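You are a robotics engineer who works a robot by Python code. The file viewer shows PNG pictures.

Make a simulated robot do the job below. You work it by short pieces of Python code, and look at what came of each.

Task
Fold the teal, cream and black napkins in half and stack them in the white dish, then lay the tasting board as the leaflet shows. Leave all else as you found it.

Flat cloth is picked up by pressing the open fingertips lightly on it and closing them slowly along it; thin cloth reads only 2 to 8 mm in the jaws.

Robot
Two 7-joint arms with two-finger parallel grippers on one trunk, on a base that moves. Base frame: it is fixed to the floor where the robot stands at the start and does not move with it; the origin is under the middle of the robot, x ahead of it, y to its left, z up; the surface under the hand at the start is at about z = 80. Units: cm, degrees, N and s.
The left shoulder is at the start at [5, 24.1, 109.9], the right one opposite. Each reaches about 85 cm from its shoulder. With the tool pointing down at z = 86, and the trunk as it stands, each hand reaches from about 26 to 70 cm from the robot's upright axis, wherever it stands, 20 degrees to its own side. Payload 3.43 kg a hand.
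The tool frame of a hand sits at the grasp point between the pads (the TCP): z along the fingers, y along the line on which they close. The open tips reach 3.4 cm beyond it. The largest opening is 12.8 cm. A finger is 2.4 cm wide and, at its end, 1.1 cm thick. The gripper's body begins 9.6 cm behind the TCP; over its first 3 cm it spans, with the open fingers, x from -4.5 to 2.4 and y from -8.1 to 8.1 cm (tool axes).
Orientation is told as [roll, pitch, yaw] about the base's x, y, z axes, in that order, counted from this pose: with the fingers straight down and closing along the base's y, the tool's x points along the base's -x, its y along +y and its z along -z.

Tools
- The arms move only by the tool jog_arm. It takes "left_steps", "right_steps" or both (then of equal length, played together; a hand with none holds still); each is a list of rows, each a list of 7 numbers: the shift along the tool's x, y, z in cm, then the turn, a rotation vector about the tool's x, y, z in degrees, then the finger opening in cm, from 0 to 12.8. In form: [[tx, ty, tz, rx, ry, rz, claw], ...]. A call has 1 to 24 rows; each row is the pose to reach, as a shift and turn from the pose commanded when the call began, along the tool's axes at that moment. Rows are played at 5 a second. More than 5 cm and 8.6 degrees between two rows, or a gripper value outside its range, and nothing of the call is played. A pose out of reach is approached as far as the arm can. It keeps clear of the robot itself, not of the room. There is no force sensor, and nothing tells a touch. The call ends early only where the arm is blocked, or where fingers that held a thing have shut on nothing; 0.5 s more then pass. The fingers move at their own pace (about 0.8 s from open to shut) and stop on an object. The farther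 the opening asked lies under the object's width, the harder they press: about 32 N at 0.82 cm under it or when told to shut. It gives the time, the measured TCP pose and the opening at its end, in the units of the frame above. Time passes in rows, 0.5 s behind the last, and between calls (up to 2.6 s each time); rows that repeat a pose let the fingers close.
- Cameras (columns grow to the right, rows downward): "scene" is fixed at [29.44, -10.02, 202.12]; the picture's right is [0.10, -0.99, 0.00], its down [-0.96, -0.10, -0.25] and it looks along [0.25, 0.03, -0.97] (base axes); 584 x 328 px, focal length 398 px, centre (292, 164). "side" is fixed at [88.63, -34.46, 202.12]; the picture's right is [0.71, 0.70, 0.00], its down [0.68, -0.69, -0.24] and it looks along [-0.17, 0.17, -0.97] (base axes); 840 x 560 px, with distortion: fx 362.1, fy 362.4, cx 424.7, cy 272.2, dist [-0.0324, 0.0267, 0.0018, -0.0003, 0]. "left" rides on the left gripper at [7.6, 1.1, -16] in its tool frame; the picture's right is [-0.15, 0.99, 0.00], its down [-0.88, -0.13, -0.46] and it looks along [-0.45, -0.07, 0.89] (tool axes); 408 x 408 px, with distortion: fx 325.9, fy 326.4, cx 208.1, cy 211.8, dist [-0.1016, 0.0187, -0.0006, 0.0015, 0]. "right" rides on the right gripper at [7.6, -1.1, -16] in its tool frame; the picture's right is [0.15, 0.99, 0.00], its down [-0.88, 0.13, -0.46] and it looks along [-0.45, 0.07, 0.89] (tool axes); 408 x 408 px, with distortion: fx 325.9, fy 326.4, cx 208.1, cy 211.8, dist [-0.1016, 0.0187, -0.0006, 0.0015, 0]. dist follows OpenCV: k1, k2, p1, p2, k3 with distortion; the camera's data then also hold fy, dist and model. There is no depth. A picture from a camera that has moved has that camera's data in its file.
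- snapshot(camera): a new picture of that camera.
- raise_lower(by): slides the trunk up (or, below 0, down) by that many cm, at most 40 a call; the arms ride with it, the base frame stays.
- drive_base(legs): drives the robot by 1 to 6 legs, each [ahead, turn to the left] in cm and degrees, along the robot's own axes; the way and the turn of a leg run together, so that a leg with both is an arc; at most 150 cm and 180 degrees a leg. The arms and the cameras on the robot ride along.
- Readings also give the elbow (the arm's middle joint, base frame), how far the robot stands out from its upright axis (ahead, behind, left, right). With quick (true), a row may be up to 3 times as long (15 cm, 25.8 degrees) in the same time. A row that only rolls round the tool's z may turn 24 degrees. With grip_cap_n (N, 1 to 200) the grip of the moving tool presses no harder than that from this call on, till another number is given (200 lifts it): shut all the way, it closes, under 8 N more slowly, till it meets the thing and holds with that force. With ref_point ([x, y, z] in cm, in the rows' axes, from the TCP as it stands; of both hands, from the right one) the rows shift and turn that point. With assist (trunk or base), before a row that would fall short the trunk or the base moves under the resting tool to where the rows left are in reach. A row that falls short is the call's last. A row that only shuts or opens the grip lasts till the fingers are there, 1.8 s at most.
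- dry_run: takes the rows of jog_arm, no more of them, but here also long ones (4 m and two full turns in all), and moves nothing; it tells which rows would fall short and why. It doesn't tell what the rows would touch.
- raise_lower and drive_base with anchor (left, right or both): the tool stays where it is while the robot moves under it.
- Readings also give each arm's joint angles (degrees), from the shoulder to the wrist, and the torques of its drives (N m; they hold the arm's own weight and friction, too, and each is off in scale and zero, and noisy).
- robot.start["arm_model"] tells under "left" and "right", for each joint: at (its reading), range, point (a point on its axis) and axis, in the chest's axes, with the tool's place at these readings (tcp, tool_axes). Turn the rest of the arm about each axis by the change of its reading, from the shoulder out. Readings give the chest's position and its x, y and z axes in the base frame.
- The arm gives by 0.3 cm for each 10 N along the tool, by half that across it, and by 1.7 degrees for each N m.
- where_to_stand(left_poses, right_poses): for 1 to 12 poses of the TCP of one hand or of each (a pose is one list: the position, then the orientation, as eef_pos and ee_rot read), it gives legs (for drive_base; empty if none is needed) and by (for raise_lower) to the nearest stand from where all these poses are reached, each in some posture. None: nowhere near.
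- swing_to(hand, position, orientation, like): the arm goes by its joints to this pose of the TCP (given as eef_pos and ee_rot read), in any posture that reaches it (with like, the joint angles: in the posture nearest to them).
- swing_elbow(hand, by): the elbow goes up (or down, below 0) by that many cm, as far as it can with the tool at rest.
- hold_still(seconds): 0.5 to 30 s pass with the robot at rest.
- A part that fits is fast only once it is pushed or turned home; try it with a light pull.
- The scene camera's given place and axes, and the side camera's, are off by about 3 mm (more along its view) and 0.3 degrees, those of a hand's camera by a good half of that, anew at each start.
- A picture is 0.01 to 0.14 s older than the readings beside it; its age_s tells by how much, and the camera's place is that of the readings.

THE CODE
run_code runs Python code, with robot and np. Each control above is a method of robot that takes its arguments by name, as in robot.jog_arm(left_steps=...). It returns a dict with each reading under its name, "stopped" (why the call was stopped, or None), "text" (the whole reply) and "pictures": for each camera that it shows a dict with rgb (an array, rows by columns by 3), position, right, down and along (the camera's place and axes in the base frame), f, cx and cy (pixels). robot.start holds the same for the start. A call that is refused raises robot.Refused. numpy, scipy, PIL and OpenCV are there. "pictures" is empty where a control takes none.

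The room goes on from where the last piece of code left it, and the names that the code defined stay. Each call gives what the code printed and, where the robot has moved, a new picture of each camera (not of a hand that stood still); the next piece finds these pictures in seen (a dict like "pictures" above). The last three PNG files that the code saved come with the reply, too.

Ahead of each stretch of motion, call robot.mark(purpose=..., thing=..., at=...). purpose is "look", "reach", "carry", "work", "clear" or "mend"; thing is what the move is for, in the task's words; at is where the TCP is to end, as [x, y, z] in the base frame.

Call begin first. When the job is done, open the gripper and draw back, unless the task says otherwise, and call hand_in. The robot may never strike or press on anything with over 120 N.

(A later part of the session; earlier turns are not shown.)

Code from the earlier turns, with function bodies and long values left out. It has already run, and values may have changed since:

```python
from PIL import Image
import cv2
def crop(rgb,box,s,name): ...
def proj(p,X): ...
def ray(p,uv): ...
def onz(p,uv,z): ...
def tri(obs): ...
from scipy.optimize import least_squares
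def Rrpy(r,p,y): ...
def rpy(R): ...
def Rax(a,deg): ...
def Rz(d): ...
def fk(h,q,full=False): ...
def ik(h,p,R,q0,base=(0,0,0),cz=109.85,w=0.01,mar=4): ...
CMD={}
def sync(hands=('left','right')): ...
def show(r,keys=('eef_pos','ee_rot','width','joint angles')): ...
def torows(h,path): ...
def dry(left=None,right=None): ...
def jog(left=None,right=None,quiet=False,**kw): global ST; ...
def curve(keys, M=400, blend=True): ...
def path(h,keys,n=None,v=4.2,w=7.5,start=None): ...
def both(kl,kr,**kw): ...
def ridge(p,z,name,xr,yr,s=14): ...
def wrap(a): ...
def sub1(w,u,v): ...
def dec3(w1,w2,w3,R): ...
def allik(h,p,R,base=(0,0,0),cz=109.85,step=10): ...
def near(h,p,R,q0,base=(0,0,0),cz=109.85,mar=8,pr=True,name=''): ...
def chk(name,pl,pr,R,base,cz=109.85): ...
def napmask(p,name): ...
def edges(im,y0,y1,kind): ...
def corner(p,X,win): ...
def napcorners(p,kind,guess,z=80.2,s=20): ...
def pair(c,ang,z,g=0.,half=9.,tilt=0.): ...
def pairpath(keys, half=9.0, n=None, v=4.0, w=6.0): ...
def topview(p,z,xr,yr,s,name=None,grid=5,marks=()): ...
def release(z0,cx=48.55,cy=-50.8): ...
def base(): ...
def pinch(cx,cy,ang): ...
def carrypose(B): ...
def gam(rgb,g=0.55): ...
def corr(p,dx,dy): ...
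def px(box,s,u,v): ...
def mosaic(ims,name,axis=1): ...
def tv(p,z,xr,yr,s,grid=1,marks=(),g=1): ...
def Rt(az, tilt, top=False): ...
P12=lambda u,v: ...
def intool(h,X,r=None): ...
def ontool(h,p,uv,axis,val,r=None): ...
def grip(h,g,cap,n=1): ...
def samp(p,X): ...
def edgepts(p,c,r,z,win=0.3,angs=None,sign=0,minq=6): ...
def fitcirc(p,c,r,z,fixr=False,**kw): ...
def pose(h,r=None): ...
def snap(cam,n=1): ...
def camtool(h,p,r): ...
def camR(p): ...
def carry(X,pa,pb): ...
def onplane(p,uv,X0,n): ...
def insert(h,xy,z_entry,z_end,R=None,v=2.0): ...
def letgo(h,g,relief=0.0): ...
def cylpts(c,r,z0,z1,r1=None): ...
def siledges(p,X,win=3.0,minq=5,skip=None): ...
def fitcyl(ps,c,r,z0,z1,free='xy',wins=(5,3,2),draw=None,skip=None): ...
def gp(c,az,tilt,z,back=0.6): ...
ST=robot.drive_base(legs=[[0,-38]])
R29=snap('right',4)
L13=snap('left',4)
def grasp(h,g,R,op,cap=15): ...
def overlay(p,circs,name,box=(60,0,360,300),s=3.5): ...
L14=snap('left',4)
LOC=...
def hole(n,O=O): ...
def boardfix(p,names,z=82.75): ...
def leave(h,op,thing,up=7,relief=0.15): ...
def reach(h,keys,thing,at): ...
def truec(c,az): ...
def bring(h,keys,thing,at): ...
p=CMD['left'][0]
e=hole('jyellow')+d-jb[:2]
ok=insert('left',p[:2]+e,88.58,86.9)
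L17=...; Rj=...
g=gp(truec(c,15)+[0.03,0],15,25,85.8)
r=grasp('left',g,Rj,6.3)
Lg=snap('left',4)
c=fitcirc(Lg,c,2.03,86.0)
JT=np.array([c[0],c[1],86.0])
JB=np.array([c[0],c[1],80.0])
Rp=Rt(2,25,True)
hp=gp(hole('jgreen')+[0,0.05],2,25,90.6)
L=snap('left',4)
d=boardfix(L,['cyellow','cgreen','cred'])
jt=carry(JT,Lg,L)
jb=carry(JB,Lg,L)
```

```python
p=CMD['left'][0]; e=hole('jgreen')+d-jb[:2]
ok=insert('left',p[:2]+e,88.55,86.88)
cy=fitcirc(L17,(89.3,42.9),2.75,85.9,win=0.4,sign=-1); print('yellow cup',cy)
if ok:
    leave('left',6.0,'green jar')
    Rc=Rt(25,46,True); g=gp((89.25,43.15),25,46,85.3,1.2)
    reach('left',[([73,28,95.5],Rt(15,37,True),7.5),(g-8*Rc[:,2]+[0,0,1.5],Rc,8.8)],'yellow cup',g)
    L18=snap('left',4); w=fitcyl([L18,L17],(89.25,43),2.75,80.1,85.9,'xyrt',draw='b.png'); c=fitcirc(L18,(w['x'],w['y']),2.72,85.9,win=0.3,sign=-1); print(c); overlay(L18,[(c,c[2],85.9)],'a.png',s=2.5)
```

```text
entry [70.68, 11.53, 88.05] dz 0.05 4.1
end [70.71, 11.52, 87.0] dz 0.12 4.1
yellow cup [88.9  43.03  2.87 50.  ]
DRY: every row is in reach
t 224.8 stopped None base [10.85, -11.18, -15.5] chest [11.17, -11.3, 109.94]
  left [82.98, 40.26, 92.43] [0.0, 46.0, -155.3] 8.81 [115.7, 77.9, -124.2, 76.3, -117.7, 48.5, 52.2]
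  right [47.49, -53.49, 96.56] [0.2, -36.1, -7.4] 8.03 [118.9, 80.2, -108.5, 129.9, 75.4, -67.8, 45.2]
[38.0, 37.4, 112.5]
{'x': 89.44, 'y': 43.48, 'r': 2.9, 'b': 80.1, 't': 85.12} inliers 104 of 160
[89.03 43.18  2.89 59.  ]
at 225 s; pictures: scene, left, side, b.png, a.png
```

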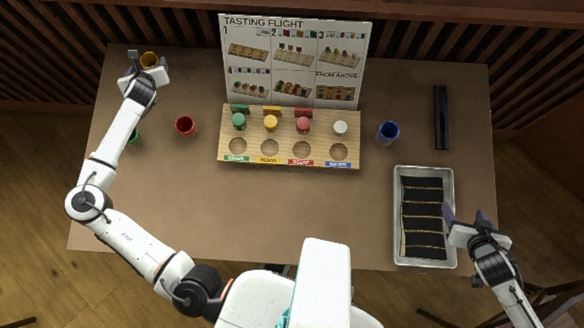

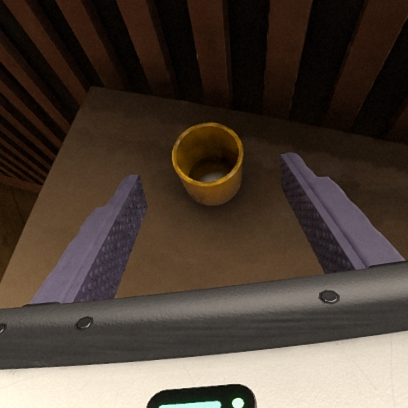

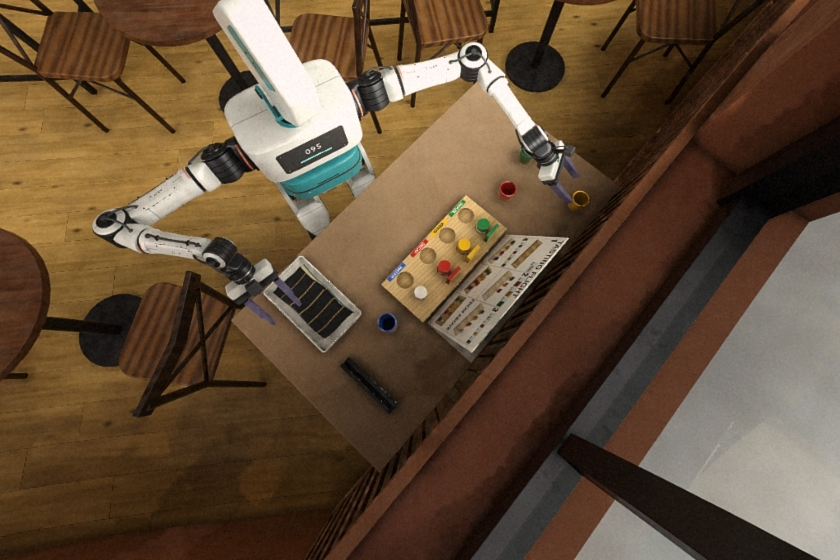

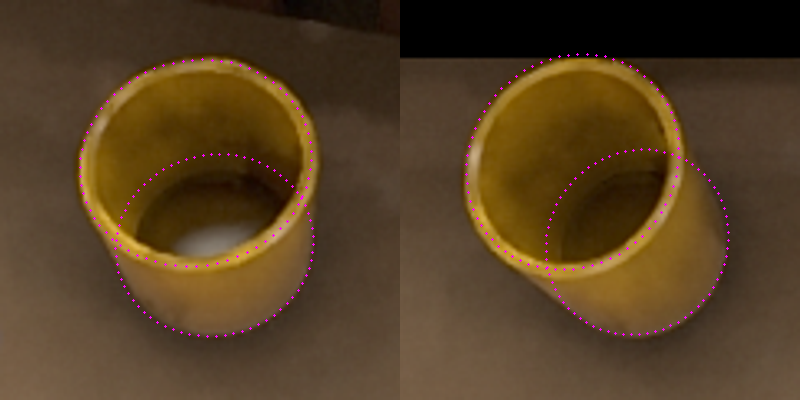

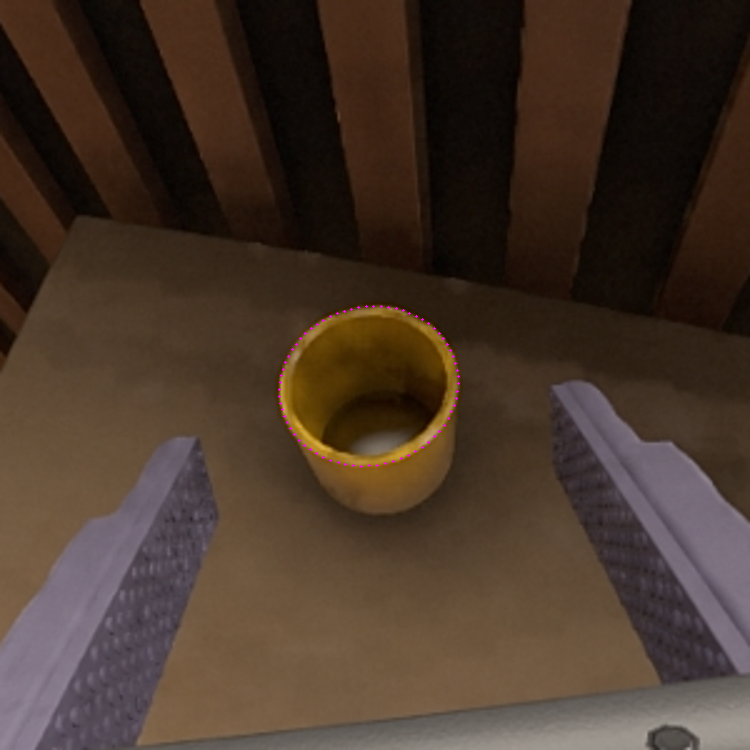

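```python
def fitcone(ps,c,r0,r1,z0,z1,free='xyrRt',wins=(5,3,2),draw=None,skip=None):
    x=dict(x=c[0],y=c[1],r=r0,R=r1,b=z0,t=z1)
    def pts(v):
        d=dict(x); d.update(zip(free,v)); return cylpts((d['x'],d['y']),d['r'],d['b'],d['t'],d['R'])
    for w in wins:
        v0=[x[k] for k in free]; E=[siledges(p,pts(v0),w,minq=3,skip=skip) for p in ps]
        def f(v): return np.concatenate([(e[:,:2]*e[:,2:]).sum(1)-(proj(p,pts(v))@e[:,2:].T).max(0) for p,e in zip(ps,E)])
        s=least_squares(f,v0,loss='cauchy',f_scale=0.5); x.update(zip(free,s.x))
    print({k:round(float(v),2) for k,v in x.items()},'inliers',(np.abs(s.fun)<0.8).sum(),'of',len(s.fun))
    if draw:
        ims=[]
        for p in ps:
            uv=proj(p,pts([x[k] for k in free])); cc=uv.mean(0); h=int(max(np.ptp(uv,axis=0))*0.7)+2; box=(int(cc[0])-h,int(cc[1])-h,int(cc[0])+h,int(cc[1])+h); sc=450/(2*h)
            im=np.array(Image.fromarray(gam(p['rgb'],0.7)).crop(box).resize((450,450),Image.BICUBIC))
            for u in uv: cv2.circle(im,(int((u[0]+0.5-box[0])*sc),int((u[1]+0.5-box[1])*sc)),1,(255,0,255),-1)
            ims.append(im)
        Image.fromarray(np.concatenate(ims,1)).save(draw)
    return x
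for z in (85.3,85.6,85.9):
    print(z,'red',[fitcirc(p,(68.4,28),2.88,z,win=0.35,sign=-1) for p in (L13,L14)],'yellow',[fitcirc(p,(89.1,43.1),2.88,z,win=0.35,sign=-1) for p in (L17,L18)])
a=fitcone([L13,L14,L],(68.5,28),2.75,2.88,80.1,85.7,wins=(3,2),draw='a.png')
b=fitcone([L18,L17],(89.1,43.2),2.75,2.88,80.1,85.7,wins=(3,2),draw='b.png')
b2=fitcone([R29],(72.1,-34.6),2.75,2.88,80.2,88.6,'xyrRt',wins=(6,3,2),draw='c.png')
```

```text
85.3 red [array([68.68, 27.96,  2.83, 23.  ]), array([68.64, 27.92,  2.85, 25.  ])] yellow [array([89.19, 43.31,  2.94, 50.  ]), array([89.32, 43.36,  2.96, 58.  ])]
85.6 red [array([68.44, 27.98,  2.86, 19.  ]), array([68.53, 27.97,  2.79, 26.  ])] yellow [array([89.05, 43.17,  2.91, 50.  ]), array([89.17, 43.27,  2.92, 58.  ])]
85.9 red [array([68.31, 28.02,  2.83, 19.  ]), array([68.36, 28.06,  2.76, 24.  ])] yellow [array([88.9 , 43.02,  2.87, 50.  ]), array([89.02, 43.18,  2.88, 58.  ])]
{'x': 68.47, 'y': 28.08, 'r': 2.68, 'R': 2.93, 'b': 80.1, 't': 85.41} inliers 169 of 215
{'x': 89.2, 'y': 43.3, 'r': 2.66, 'R': 2.95, 'b': 80.1, 't': 85.45} inliers 139 of 164
{'x': 72.0, 'y': -34.7, 'r': 2.41, 'R': 2.87, 'b': 80.2, 't': 88.41} inliers 56 of 65
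at 225 s; pictures: a.png, b.png, c.png
```

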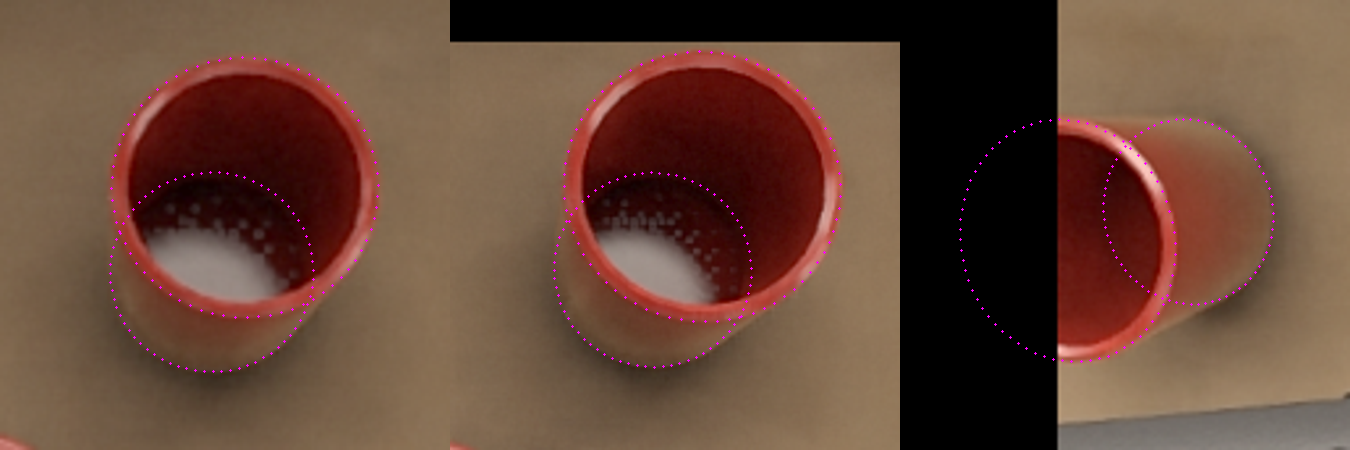

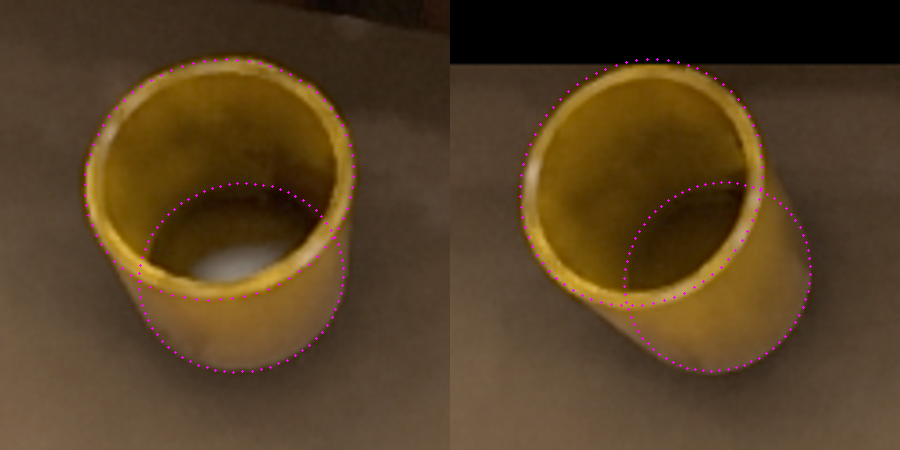

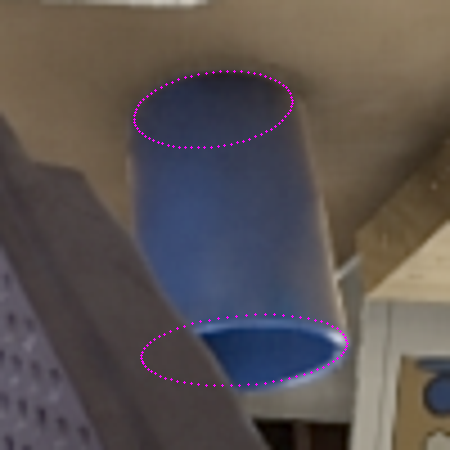

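```python
g=gp(truec((89.23,43.31),25),25,46,85.5,0.7)
Rp=Rt(-22,46,True); hp=gp(hole('cyellow')+[0,0.05],-22,46,90.3,0.7)
near('left',hp,Rp,np.array([90,70,-100,130,-140,60,70.]),base(),name='hover'); near('left',hp-[0,0,3.7],Rp,np.array([90,70,-100,130,-140,60,70.]),base(),name='seat')
r=grasp('left',g,Rc,8.0,cap=12); assert 5.4<r['left_width']<6.0
Lg=snap('left',4); w=fitcone([Lg],(89.23,43.31),2.67,2.94,80.1,85.45,'xy',wins=(4,3,2),draw='b.png'); c=fitcirc(Lg,(w['x'],w['y']),2.93,85.45,sign=-1); print(c)
```

```text
hover left d=26.0 [  99   75 -107  137 -138   60   70] mg 7 elbow [ 40.  36. 111.]
seat left d=26.7 [  92   74 -109  136 -147   58   74] mg 8 elbow [ 40.  36. 110.]
t 229.0 stopped None base [10.86, -11.18, -15.5] chest [11.18, -11.31, 109.93]
  left [88.54, 43.18, 85.52] [0.0, 45.9, -154.8] 5.77 [96.3, 63.1, -123.1, 48.3, -99.0, 31.8, 41.8]
  right [47.49, -53.49, 96.54] [0.2, -36.1, -7.4] 8.03 [118.9, 80.2, -108.5, 129.9, 75.5, -67.8, 45.2]
{'x': 89.23, 'y': 43.31, 'r': 2.67, 'R': 2.94, 'b': 80.1, 't': 85.45} inliers 74 of 83
[89.24 43.32  2.93 37.  ]
at 229 s; pictures: scene, left, side, b.png
```

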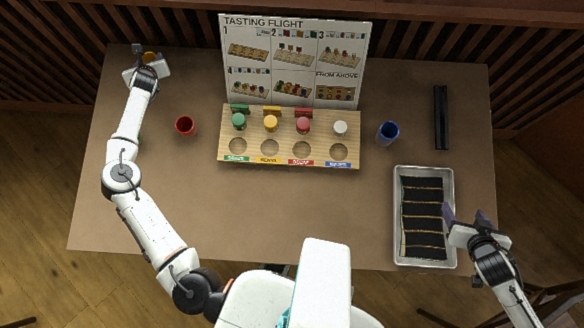

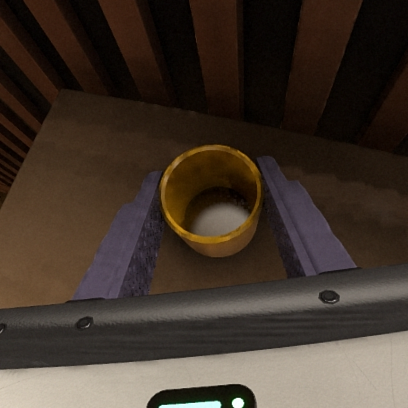

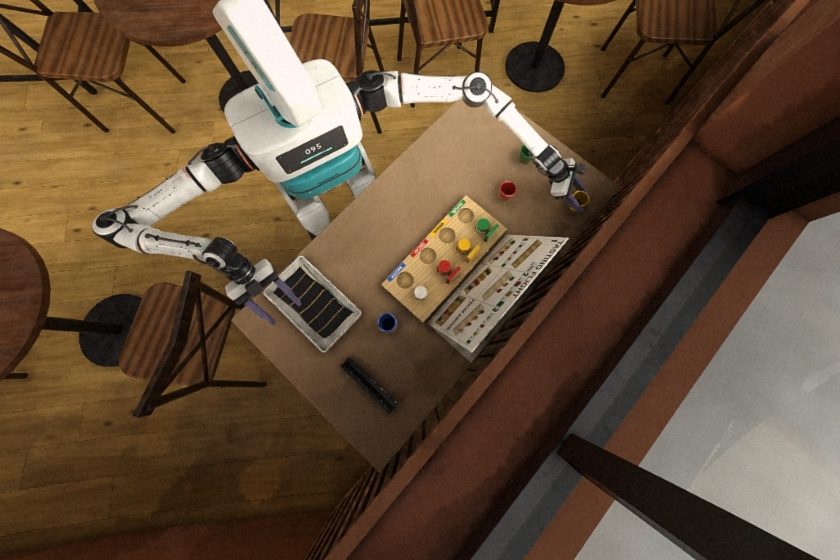

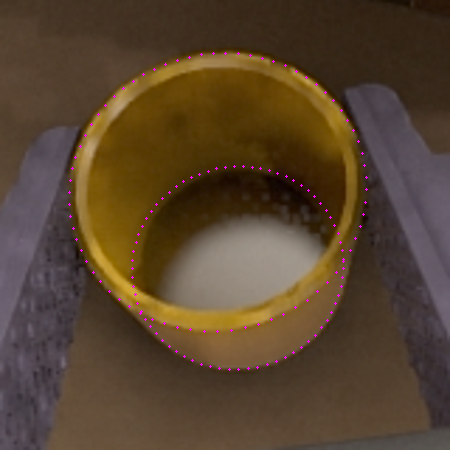

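```python
CB=np.array([w['x'],w['y'],80.1]); CT=np.array([w['x'],w['y'],85.45])
bring('left',[(g+[-0.5,-0.2,4.3],Rc,0),([81,39,94.3],Rt(19,46,True),0),([69.5,24,94.6],Rt(-3,46,True),0),([65,7,93],Rt(-19,46,True),0),(hp,Rp,0)],'yellow cup',[hp[0],hp[1],86.7]); print(ST['left_elbow'])
L=snap('left',4); d=boardfix(L,['cred','cgreen','cyellow','cblue']); ct=carry(CT,Lg,L); cb=carry(CB,Lg,L)
print('top',ct.round(2),'seen',fitcirc(L,ct,2.93,ct[2]),'foot',cb.round(2),'hole',(hole('cyellow')+d).round(2))
overlay(L,[(hole(n)+d,2.93 if n[0]=='c' else 2.23,82.75) for n in LOC]+[(ct,2.93,ct[2]),(cb,2.67,cb[2])],'a.png',box=(0,0,408,310),s=2.8)
```

```text
DRY: every row is in reach
t 232.6 stopped None base [10.85, -11.18, -15.5] chest [11.18, -11.31, 109.8]
  left [63.87, 1.52, 90.29] [-0.1, 46.1, 157.8] 5.77 [113.8, 73.6, -123.5, 137.2, -138.3, 57.1, 73.7]
  right [47.5, -53.48, 96.55] [0.1, -36.1, -7.4] 8.03 [119.1, 80.1, -108.4, 129.9, 75.7, -68.0, 45.1]
[39.8, 36.1, 113.0]
   cred [64.97 -8.88  2.93 57.  ] [ 0.07 -0.13]
   cgreen [64.14 11.    2.93 14.  ] [ 0.04 -0.23]
   cyellow [64.56  1.05  2.93 29.  ] [ 0.06 -0.19]
   cblue [ 65.43 -20.31   2.93  13.  ] [ 0.07 -0.07]
top [64.42  1.06 90.22] seen [64.63  1.    2.78 33.  ] foot [64.44  1.05 84.87] hole [64.56  1.08]
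at 233 s; pictures: scene, left, side, a.png
```

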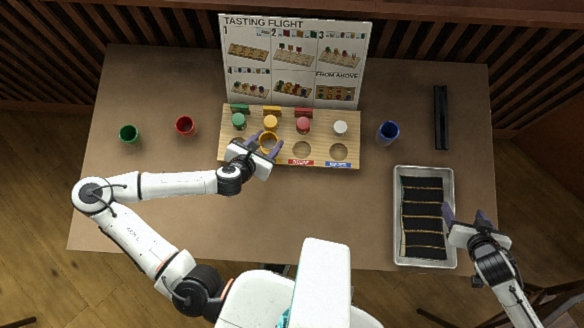

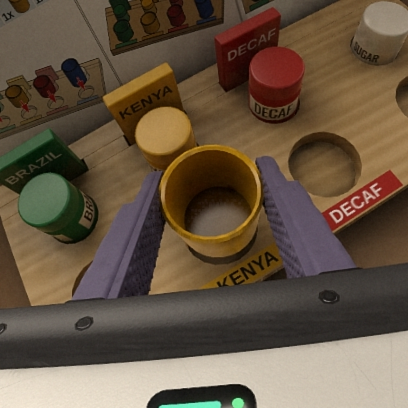

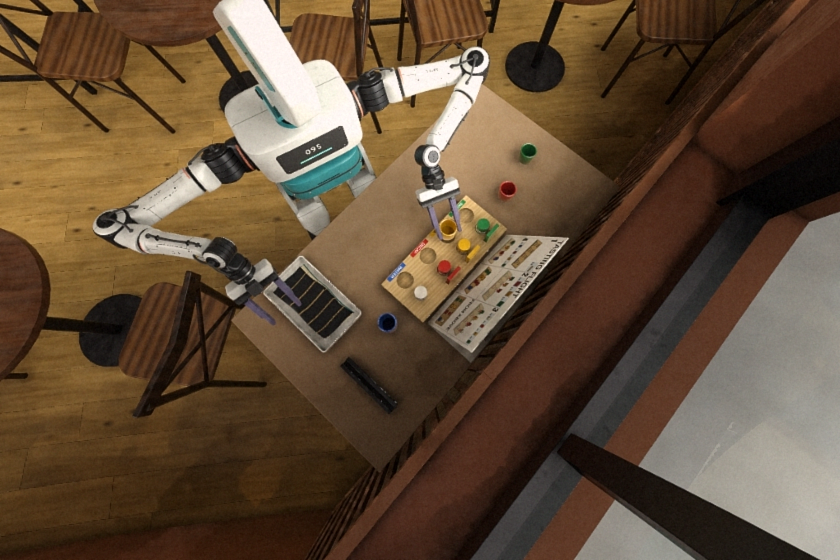

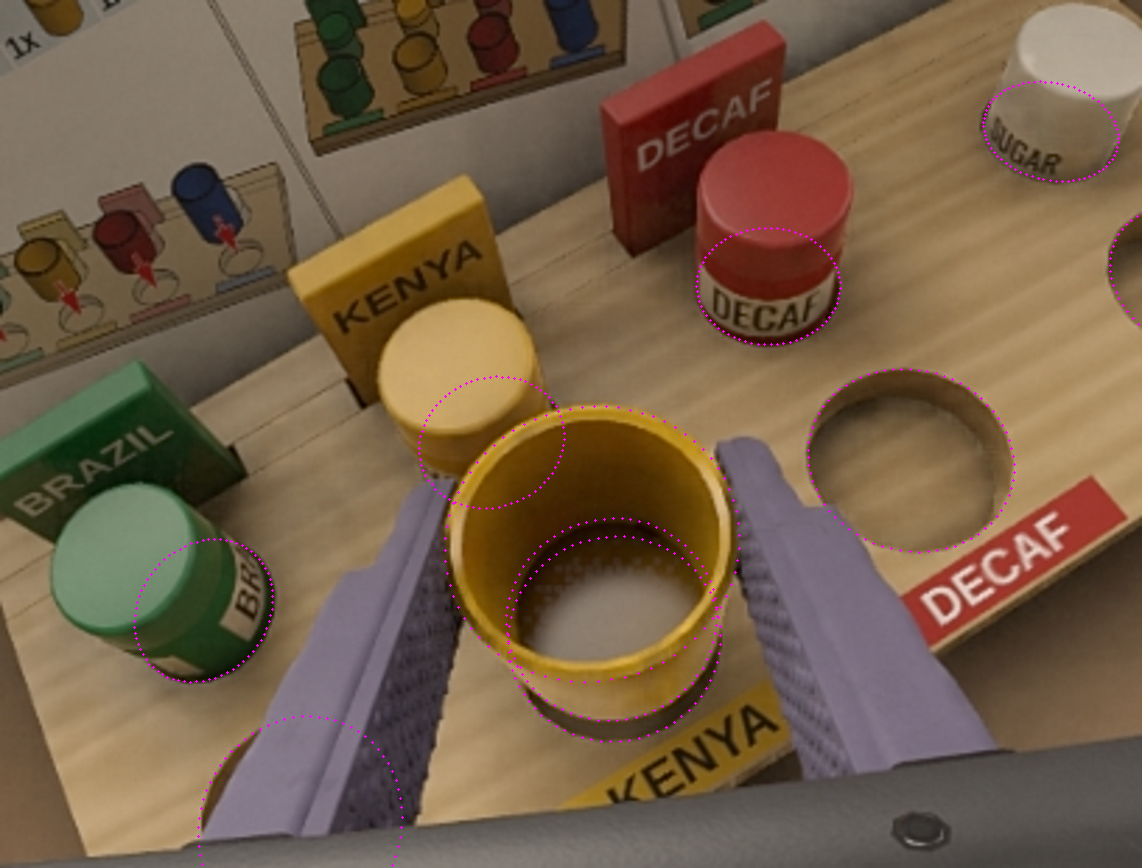

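```python
p=CMD['left'][0]; e=hole('cyellow')+d-cb[:2]
ok=insert('left',p[:2]+e*0.8,88.27,86.58)
if ok:
    p,R,_=CMD['left']; p=p+[0,0,0.15]; robot.mark(purpose='clear',thing='yellow cup',at=[float(p[0]),float(p[1]),94])
    jog(left=[(p,R,7.6),(p,R,7.6)]+path('left',[(p+[-0.3,0.1,4],R,7.8),(p+[0,2,8],Rt(-17,40,True),8.2)],start=(p,R,7.6),v=3.2),quiet=True)
    Rc=Rt(8,20,True); g=gp((68.45,28.25),8,20,85.8,0.3)
    reach('left',[([65,16,96],Rt(-3,28,True),8.6),(g-8*Rc[:,2]+[0,0,0.3],Rc,8.8)],'red cup',g)
    L19=snap('left',4); w=fitcone([L19],(68.47,28.05),2.67,2.94,80.1,85.45,'xy',wins=(5,3,2),draw='b.png')
```

```text
entry [63.93, 1.61, 87.69] dz -0.03 5.77
end [64.01, 1.59, 86.73] dz 0.15 5.77
DRY: every row is in reach
t 238.3 stopped None base [10.85, -11.18, -15.5] chest [11.17, -11.31, 109.94]
  left [65.43, 27.8, 93.66] [0.1, 19.9, -172.1] 8.89 [115.5, 92.7, -103.6, 108.2, -99.8, 86.1, 38.5]
  right [47.48, -53.49, 96.54] [0.2, -36.1, -7.4] 8.03 [118.9, 80.2, -108.5, 129.9, 75.4, -67.8, 45.2]
[31.4, 40.3, 109.7]
{'x': 68.8, 'y': 27.86, 'r': 2.67, 'R': 2.94, 'b': 80.1, 't': 85.45} inliers 31 of 52
at 238 s; pictures: scene, left, side, b.png
```

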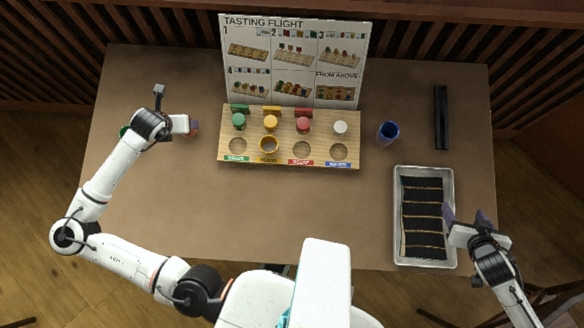

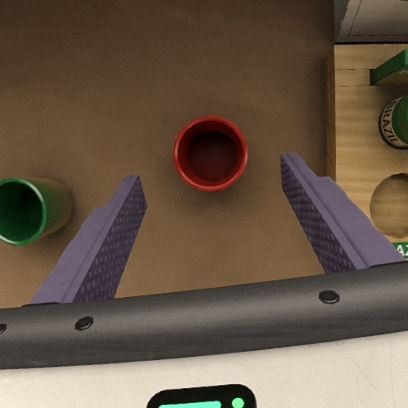

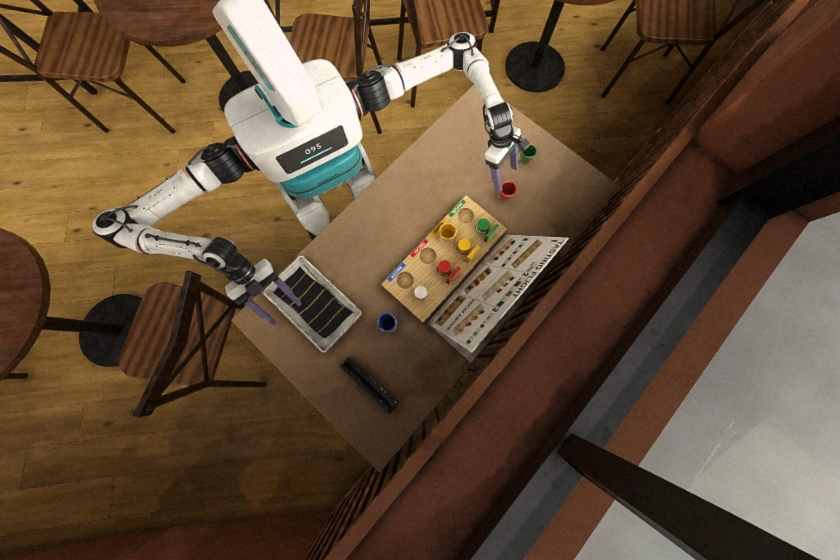

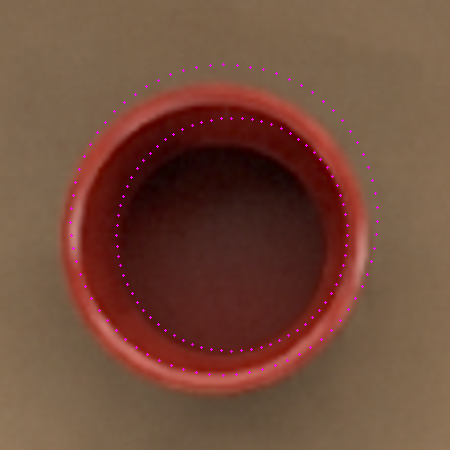

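```python
c=fitcirc(L19,(68.47,28.05),2.55,85.5,sign=1,win=0.25); print(c); assert c[3]>30 and np.linalg.norm(c[:2]-[68.47,28.05])<0.3
g=gp(truec(c,8),8,20,85.8,0.3)
r=grasp('left',g,Rc,8.0,cap=12); assert 5.4<r['left_width']<6.0
Lg=snap('left',4); c=fitcirc(Lg,c,c[2],85.5,sign=1,win=0.25); print(c); overlay(Lg,[(c,c[2],85.5)],'b.png',s=2)
CB=np.array([c[0],c[1],80.1]); CT=np.array([c[0],c[1],85.5]); ri=c[2]
Rp=Rt(-3,20,True); hp=gp(hole('cred')+[0.05,0.05],-3,20,90.6,0.3)
bring('left',[(g+[-0.3,-0.2,4.5],Rc,0),([65.5,21,94.3],Rt(6,20,True),0),([63.5,3,95],Rt(0,20,True),0),(hp+[-0.1,1.0,3.2],Rt(-3,20,True),0),(hp,Rp,0)],'red cup',[hp[0],hp[1],87])
L=snap('left',4); d=boardfix(L,['cblue','cgreen']); ct=carry(CT,Lg,L); cb=carry(CB,Lg,L)
print('top',ct.round(2),'seen',fitcirc(L,ct,ri,ct[2],sign=1,win=0.25),'foot',cb.round(2),'hole',(hole('cred')+d).round(2))
overlay(L,[(hole(n)+d,2.93 if n[0]=='c' else 2.23,82.75) for n in LOC]+[(ct,2.93,ct[2])],'a.png',box=(0,0,408,310),s=2.8)
```

```text
[68.44 28.05  2.57 56.  ]
t 242.6 stopped None base [10.86, -11.18, -15.5] chest [11.18, -11.31, 109.94]
  left [68.09, 28.16, 85.78] [-0.1, 19.9, -172.1] 5.81 [105.8, 89.4, -109.6, 102.9, -103.3, 70.7, 39.5]
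  right [47.49, -53.49, 96.54] [0.2, -36.1, -7.4] 8.03 [118.9, 80.2, -108.5, 129.9, 75.4, -67.8, 45.2]
[68.46 28.04  2.57 60.  ]
DRY: every row is in reach
t 245.4 stopped None base [10.86, -11.18, -15.5] chest [11.18, -11.3, 109.94]
  left [64.67, -8.74, 90.59] [-0.1, 19.8, 176.9] 5.81 [105.3, 38.3, -103.5, 107.7, -99.5, 79.8, 82.9]
  right [47.5, -53.48, 96.54] [0.2, -36.1, -7.4] 8.03 [118.9, 80.1, -108.5, 129.9, 75.5, -67.8, 45.2]
   cblue [ 65.38 -20.42   2.93  60.  ] [ 0.02 -0.18]
   cgreen [64.11 10.89  2.93 24.  ] [ 0.01 -0.34]
top [65.01 -8.94 90.31] seen [65.01 -8.94  2.57 58.  ] foot [64.99 -8.95 84.91] hole [64.92 -9.01]
at 245 s; pictures: scene, left, side, b.png, a.png
```

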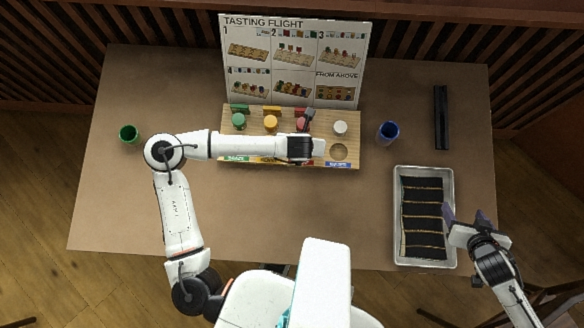

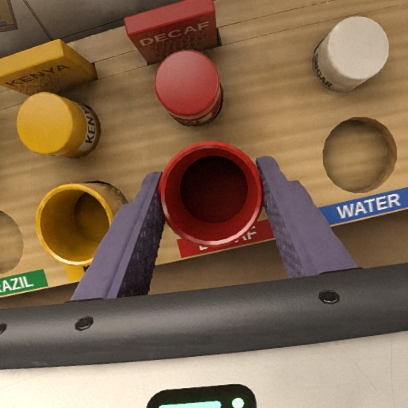

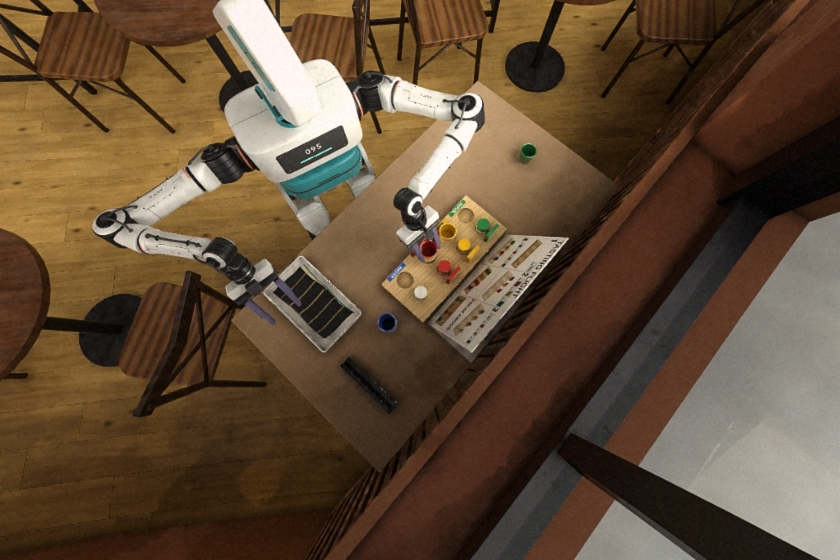

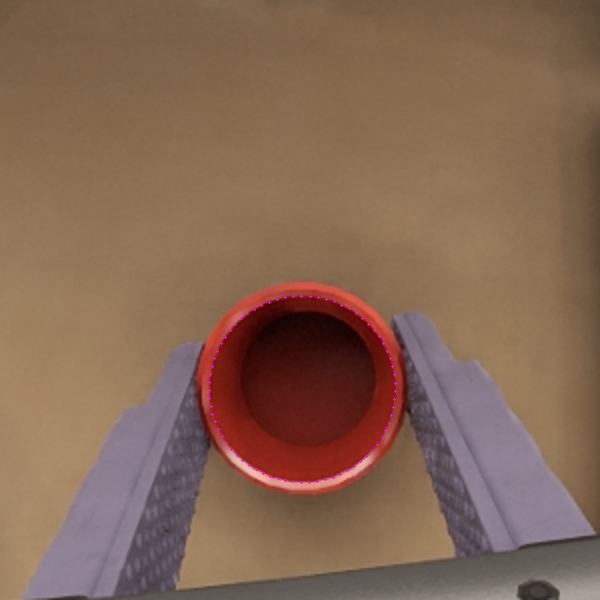

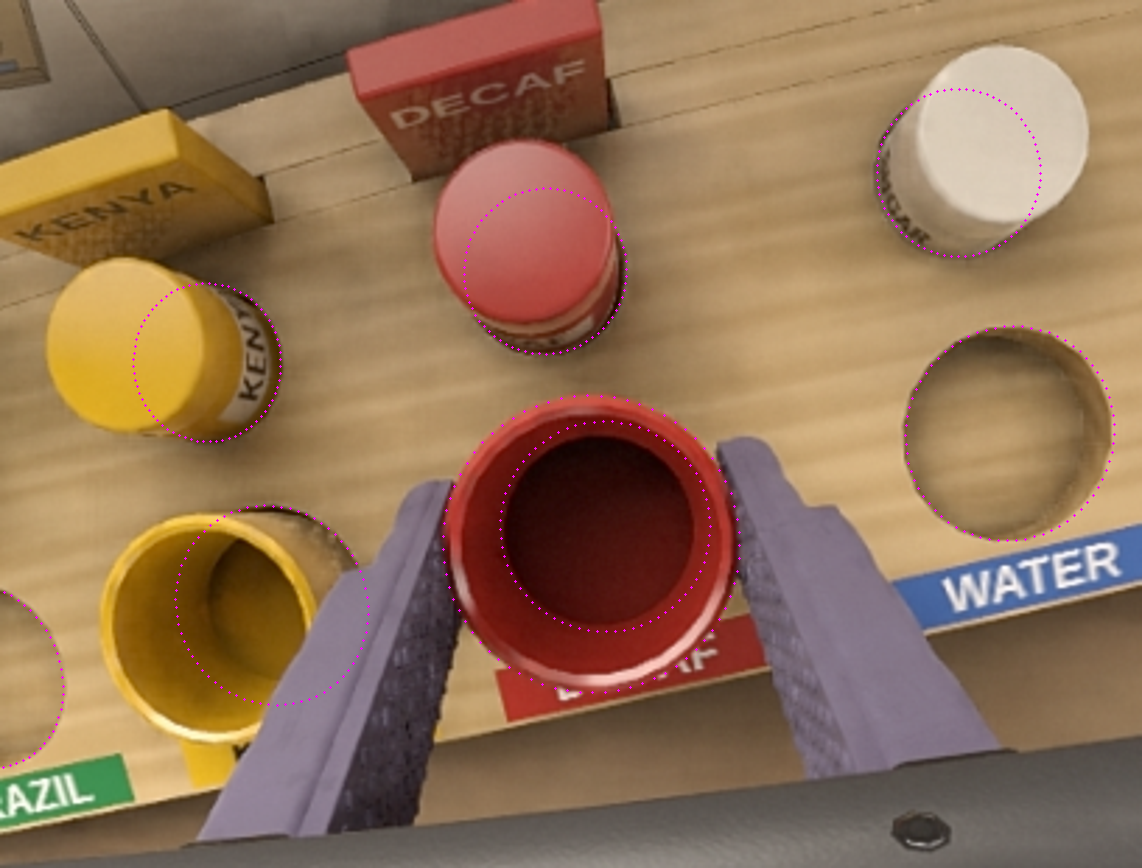

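```python
p=CMD['left'][0]; e=np.array([-0.06,-0.03])
ok=insert('left',p[:2]+e,88.55,86.88)
if ok:
    leave('left',7.3,'red cup')
    Rc=Rt(22,20,True); g=gp((63.7,44.9),22,20,85.8,0.3)
    reach('left',[([61,16,95.5],Rt(9,20,True),8.2),(g-8*Rc[:,2]+[0,0,0.3],Rc,8.8)],'green cup',g)
    L20=snap('left',4); c=fitcirc(L20,(63.75,44.7),2.57,85.5,sign=1,win=0.3); print(c); overlay(L20,[(c,c[2],85.5)],'a.png',s=2)
```

```text
entry [64.62, -8.76, 87.98] dz -0.02 5.81
end [64.64, -8.76, 86.97] dz 0.09 5.81
DRY: every row is in reach
t 252.5 stopped None base [10.85, -11.18, -15.5] chest [11.17, -11.31, 109.87]
  left [60.84, 43.76, 93.66] [0.1, 19.8, -158.2] 8.81 [118.2, 106.4, -98.9, 96.3, -104.7, 91.0, 25.3]
  right [47.49, -53.49, 96.55] [0.2, -36.1, -7.4] 8.03 [119.0, 80.1, -108.4, 129.9, 75.6, -67.9, 45.1]
[24.9, 41.4, 106.4]
[63.74 44.8   2.57 57.  ]
at 253 s; pictures: scene, left, side, a.png
```

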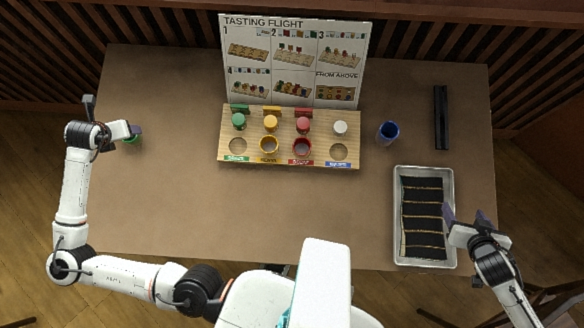

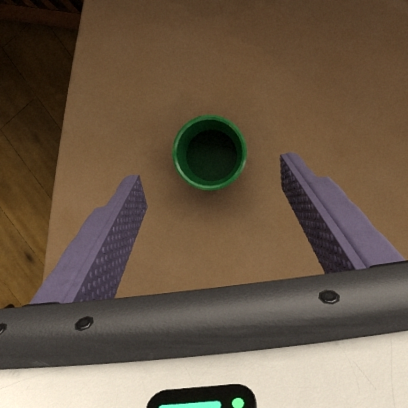

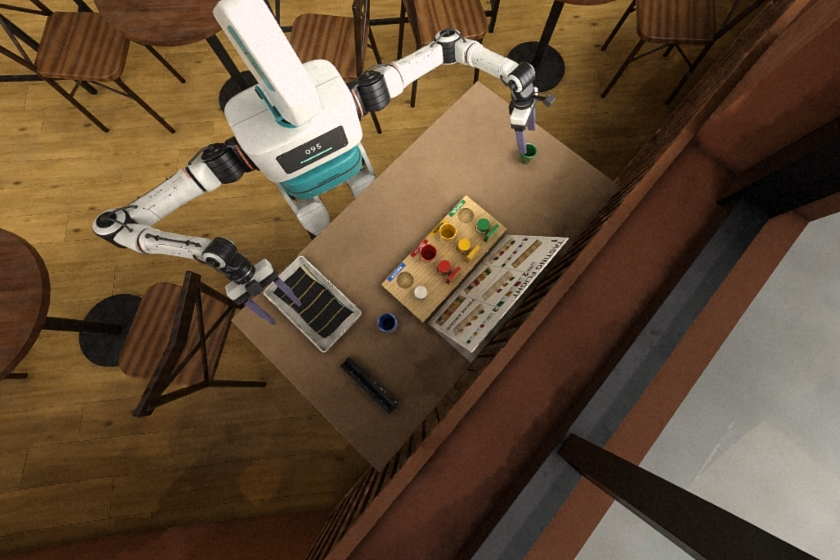

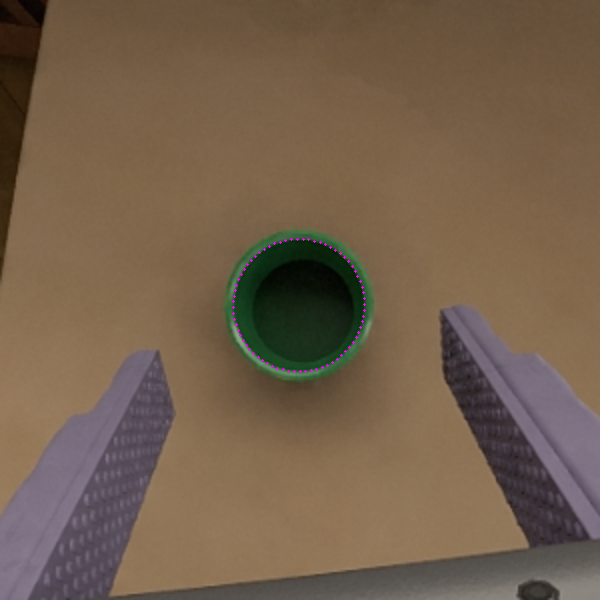

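```python
g=gp(truec(c,22),22,20,85.8,0.3)
r=grasp('left',g,Rc,8.0,cap=12); assert 5.4<r['left_width']<6.0
Lg=snap('left',4); c=fitcirc(Lg,c,c[2],85.5,sign=1,win=0.25); print(c)
CB=np.array([c[0],c[1],80.1]); CT=np.array([c[0],c[1],85.5]); ri=c[2]
Rp=Rt(2,20,True); hp=gp(hole('cgreen')+[0.0,0.03],2,20,90.6,0.3)
bring('left',[(g+[0,-0.6,3.8],Rc,0),([63.4,35,92.3],Rt(16,20,True),0),(hp+[0,3.5,1.7],Rt(4,20,True),0),(hp,Rp,0)],'green cup',[hp[0],hp[1],87])
L=snap('left',4); d=np.array([0.04,-0.18]); ct=carry(CT,Lg,L); cb=carry(CB,Lg,L)
print('top',ct.round(2),'seen',fitcirc(L,ct,ri,ct[2],sign=1,win=0.25),'foot',cb.round(2),'hole',(hole('cgreen')+d).round(2))
print('jar hole rims',[fitcirc(L,hole(n)+d,2.23,82.75,sign=1,fixr=True,win=0.2)[:2]-hole(n) for n in ('jgreen','jyellow')])
overlay(L,[(hole(n)+d,2.93 if n[0]=='c' else 2.23,82.75) for n in LOC]+[(ct,2.93,ct[2])],'a.png',box=(0,0,408,310),s=2.8)
```

```text
t 256.4 stopped None base [10.86, -11.18, -15.5] chest [11.18, -11.31, 110.01]
  left [63.39, 44.87, 85.83] [0.1, 20.1, -158.1] 5.81 [115.9, 104.4, -112.5, 90.4, -104.6, 74.5, 25.4]
  right [47.49, -53.49, 96.54] [0.2, -36.1, -7.4] 8.03 [118.8, 80.2, -108.6, 129.9, 75.3, -67.7, 45.2]
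[63.75 44.84  2.57 60.  ]
DRY: every row is in reach
t 259.0 stopped None base [10.85, -11.18, -15.5] chest [11.18, -11.3, 109.98]
  left [63.8, 11.19, 90.62] [0.1, 20.0, -177.7] 5.81 [112.9, 74.3, -110.1, 121.3, -101.9, 79.9, 65.5]
  right [47.5, -53.48, 96.56] [0.1, -36.1, -7.4] 8.03 [118.9, 80.2, -108.5, 129.9, 75.4, -67.7, 45.2]
top [64.13 11.02 90.28] seen [64.13 11.02  2.58 54.  ] foot [64.13 11.02 84.88] hole [64.14 11.05]
jar hole rims [array([-0.03156379, -0.18283681]), array([-0.02288172, -0.11089286])]
at 259 s; pictures: scene, left, side, a.png
```

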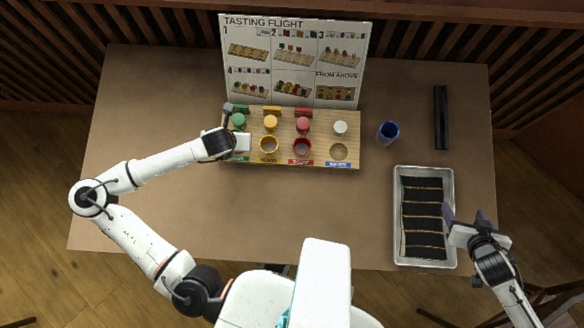

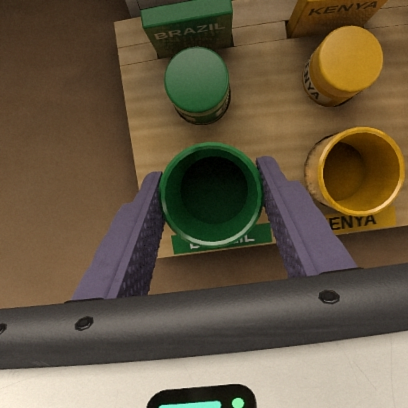

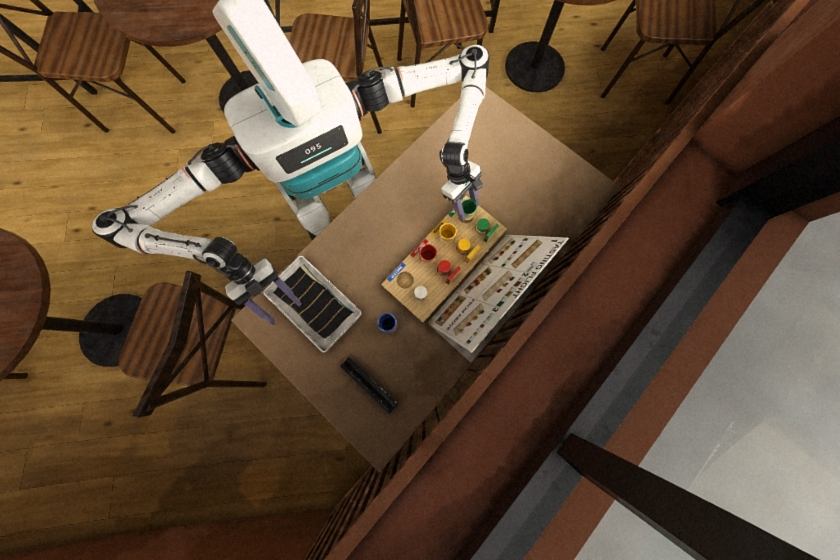

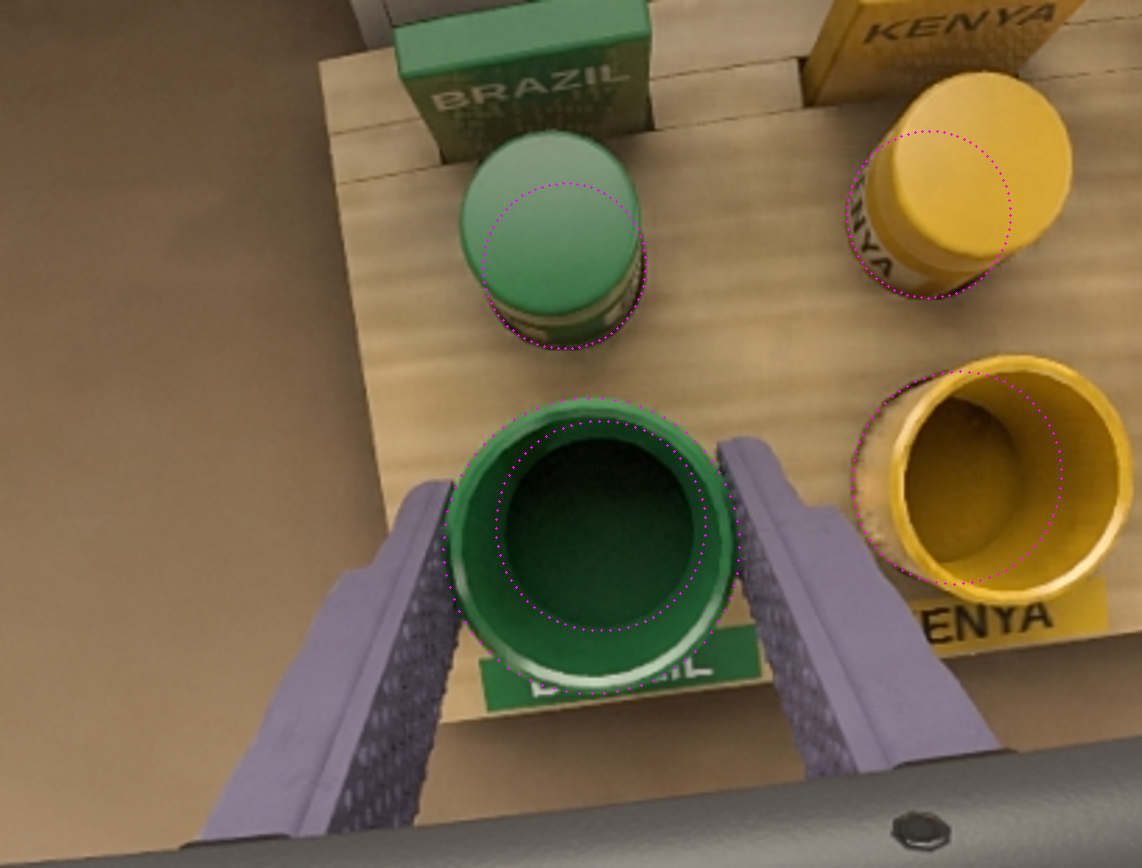

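```python
p=CMD['left'][0]
ok=insert('left',p[:2]+[0,0.03],88.58,86.9)
if ok:
    leave('left',7.3,'green cup')
    sync(['right'])
    Rb=Rt(0,30); g=gp((72.05,-34.65),0,30,87.9,0.2)
    robot.mark(purpose='reach',thing='blue cup',at=[float(x) for x in g])
    pl,pr=both([([56,25,99],Rt(10,15,True),12.8)],[([62,-39,97],Rt(-2,32),8.6),(g-8*Rb[:,2],Rb,8.8)],v=4.4)
    r=dry(pl,pr); assert 'every row' in r['text']
    r=jog(pl,pr)
    R30=snap('right',4); w=fitcone([R30,R29],(72.05,-34.65),2.55,2.87,80.2,88.45,'xyrRt',wins=(5,3,2),draw='a.png')
```

```text
entry [63.82, 11.26, 88.04] dz 0.01 5.81
end [63.77, 11.22, 87.02] dz 0.12 5.81
DRY: every row is in reach
t 265.2 stopped None base [10.85, -11.18, -15.5] chest [11.17, -11.31, 109.94]
  left [55.99, 24.92, 99.03] [-0.1, 15.0, -169.8] 12.79 [127.0, 97.7, -98.8, 122.6, -90.8, 106.6, 49.2]
  right [67.87, -34.66, 94.79] [-0.2, -30.1, 0.0] 8.74 [107.0, 24.7, -104.5, 87.5, 82.5, -63.4, 51.3]
{'x': 72.25, 'y': -34.53, 'r': 2.64, 'R': 2.98, 'b': 80.2, 't': 88.09} inliers 120 of 158
at 265 s; pictures: scene, right, left, side, a.png
```

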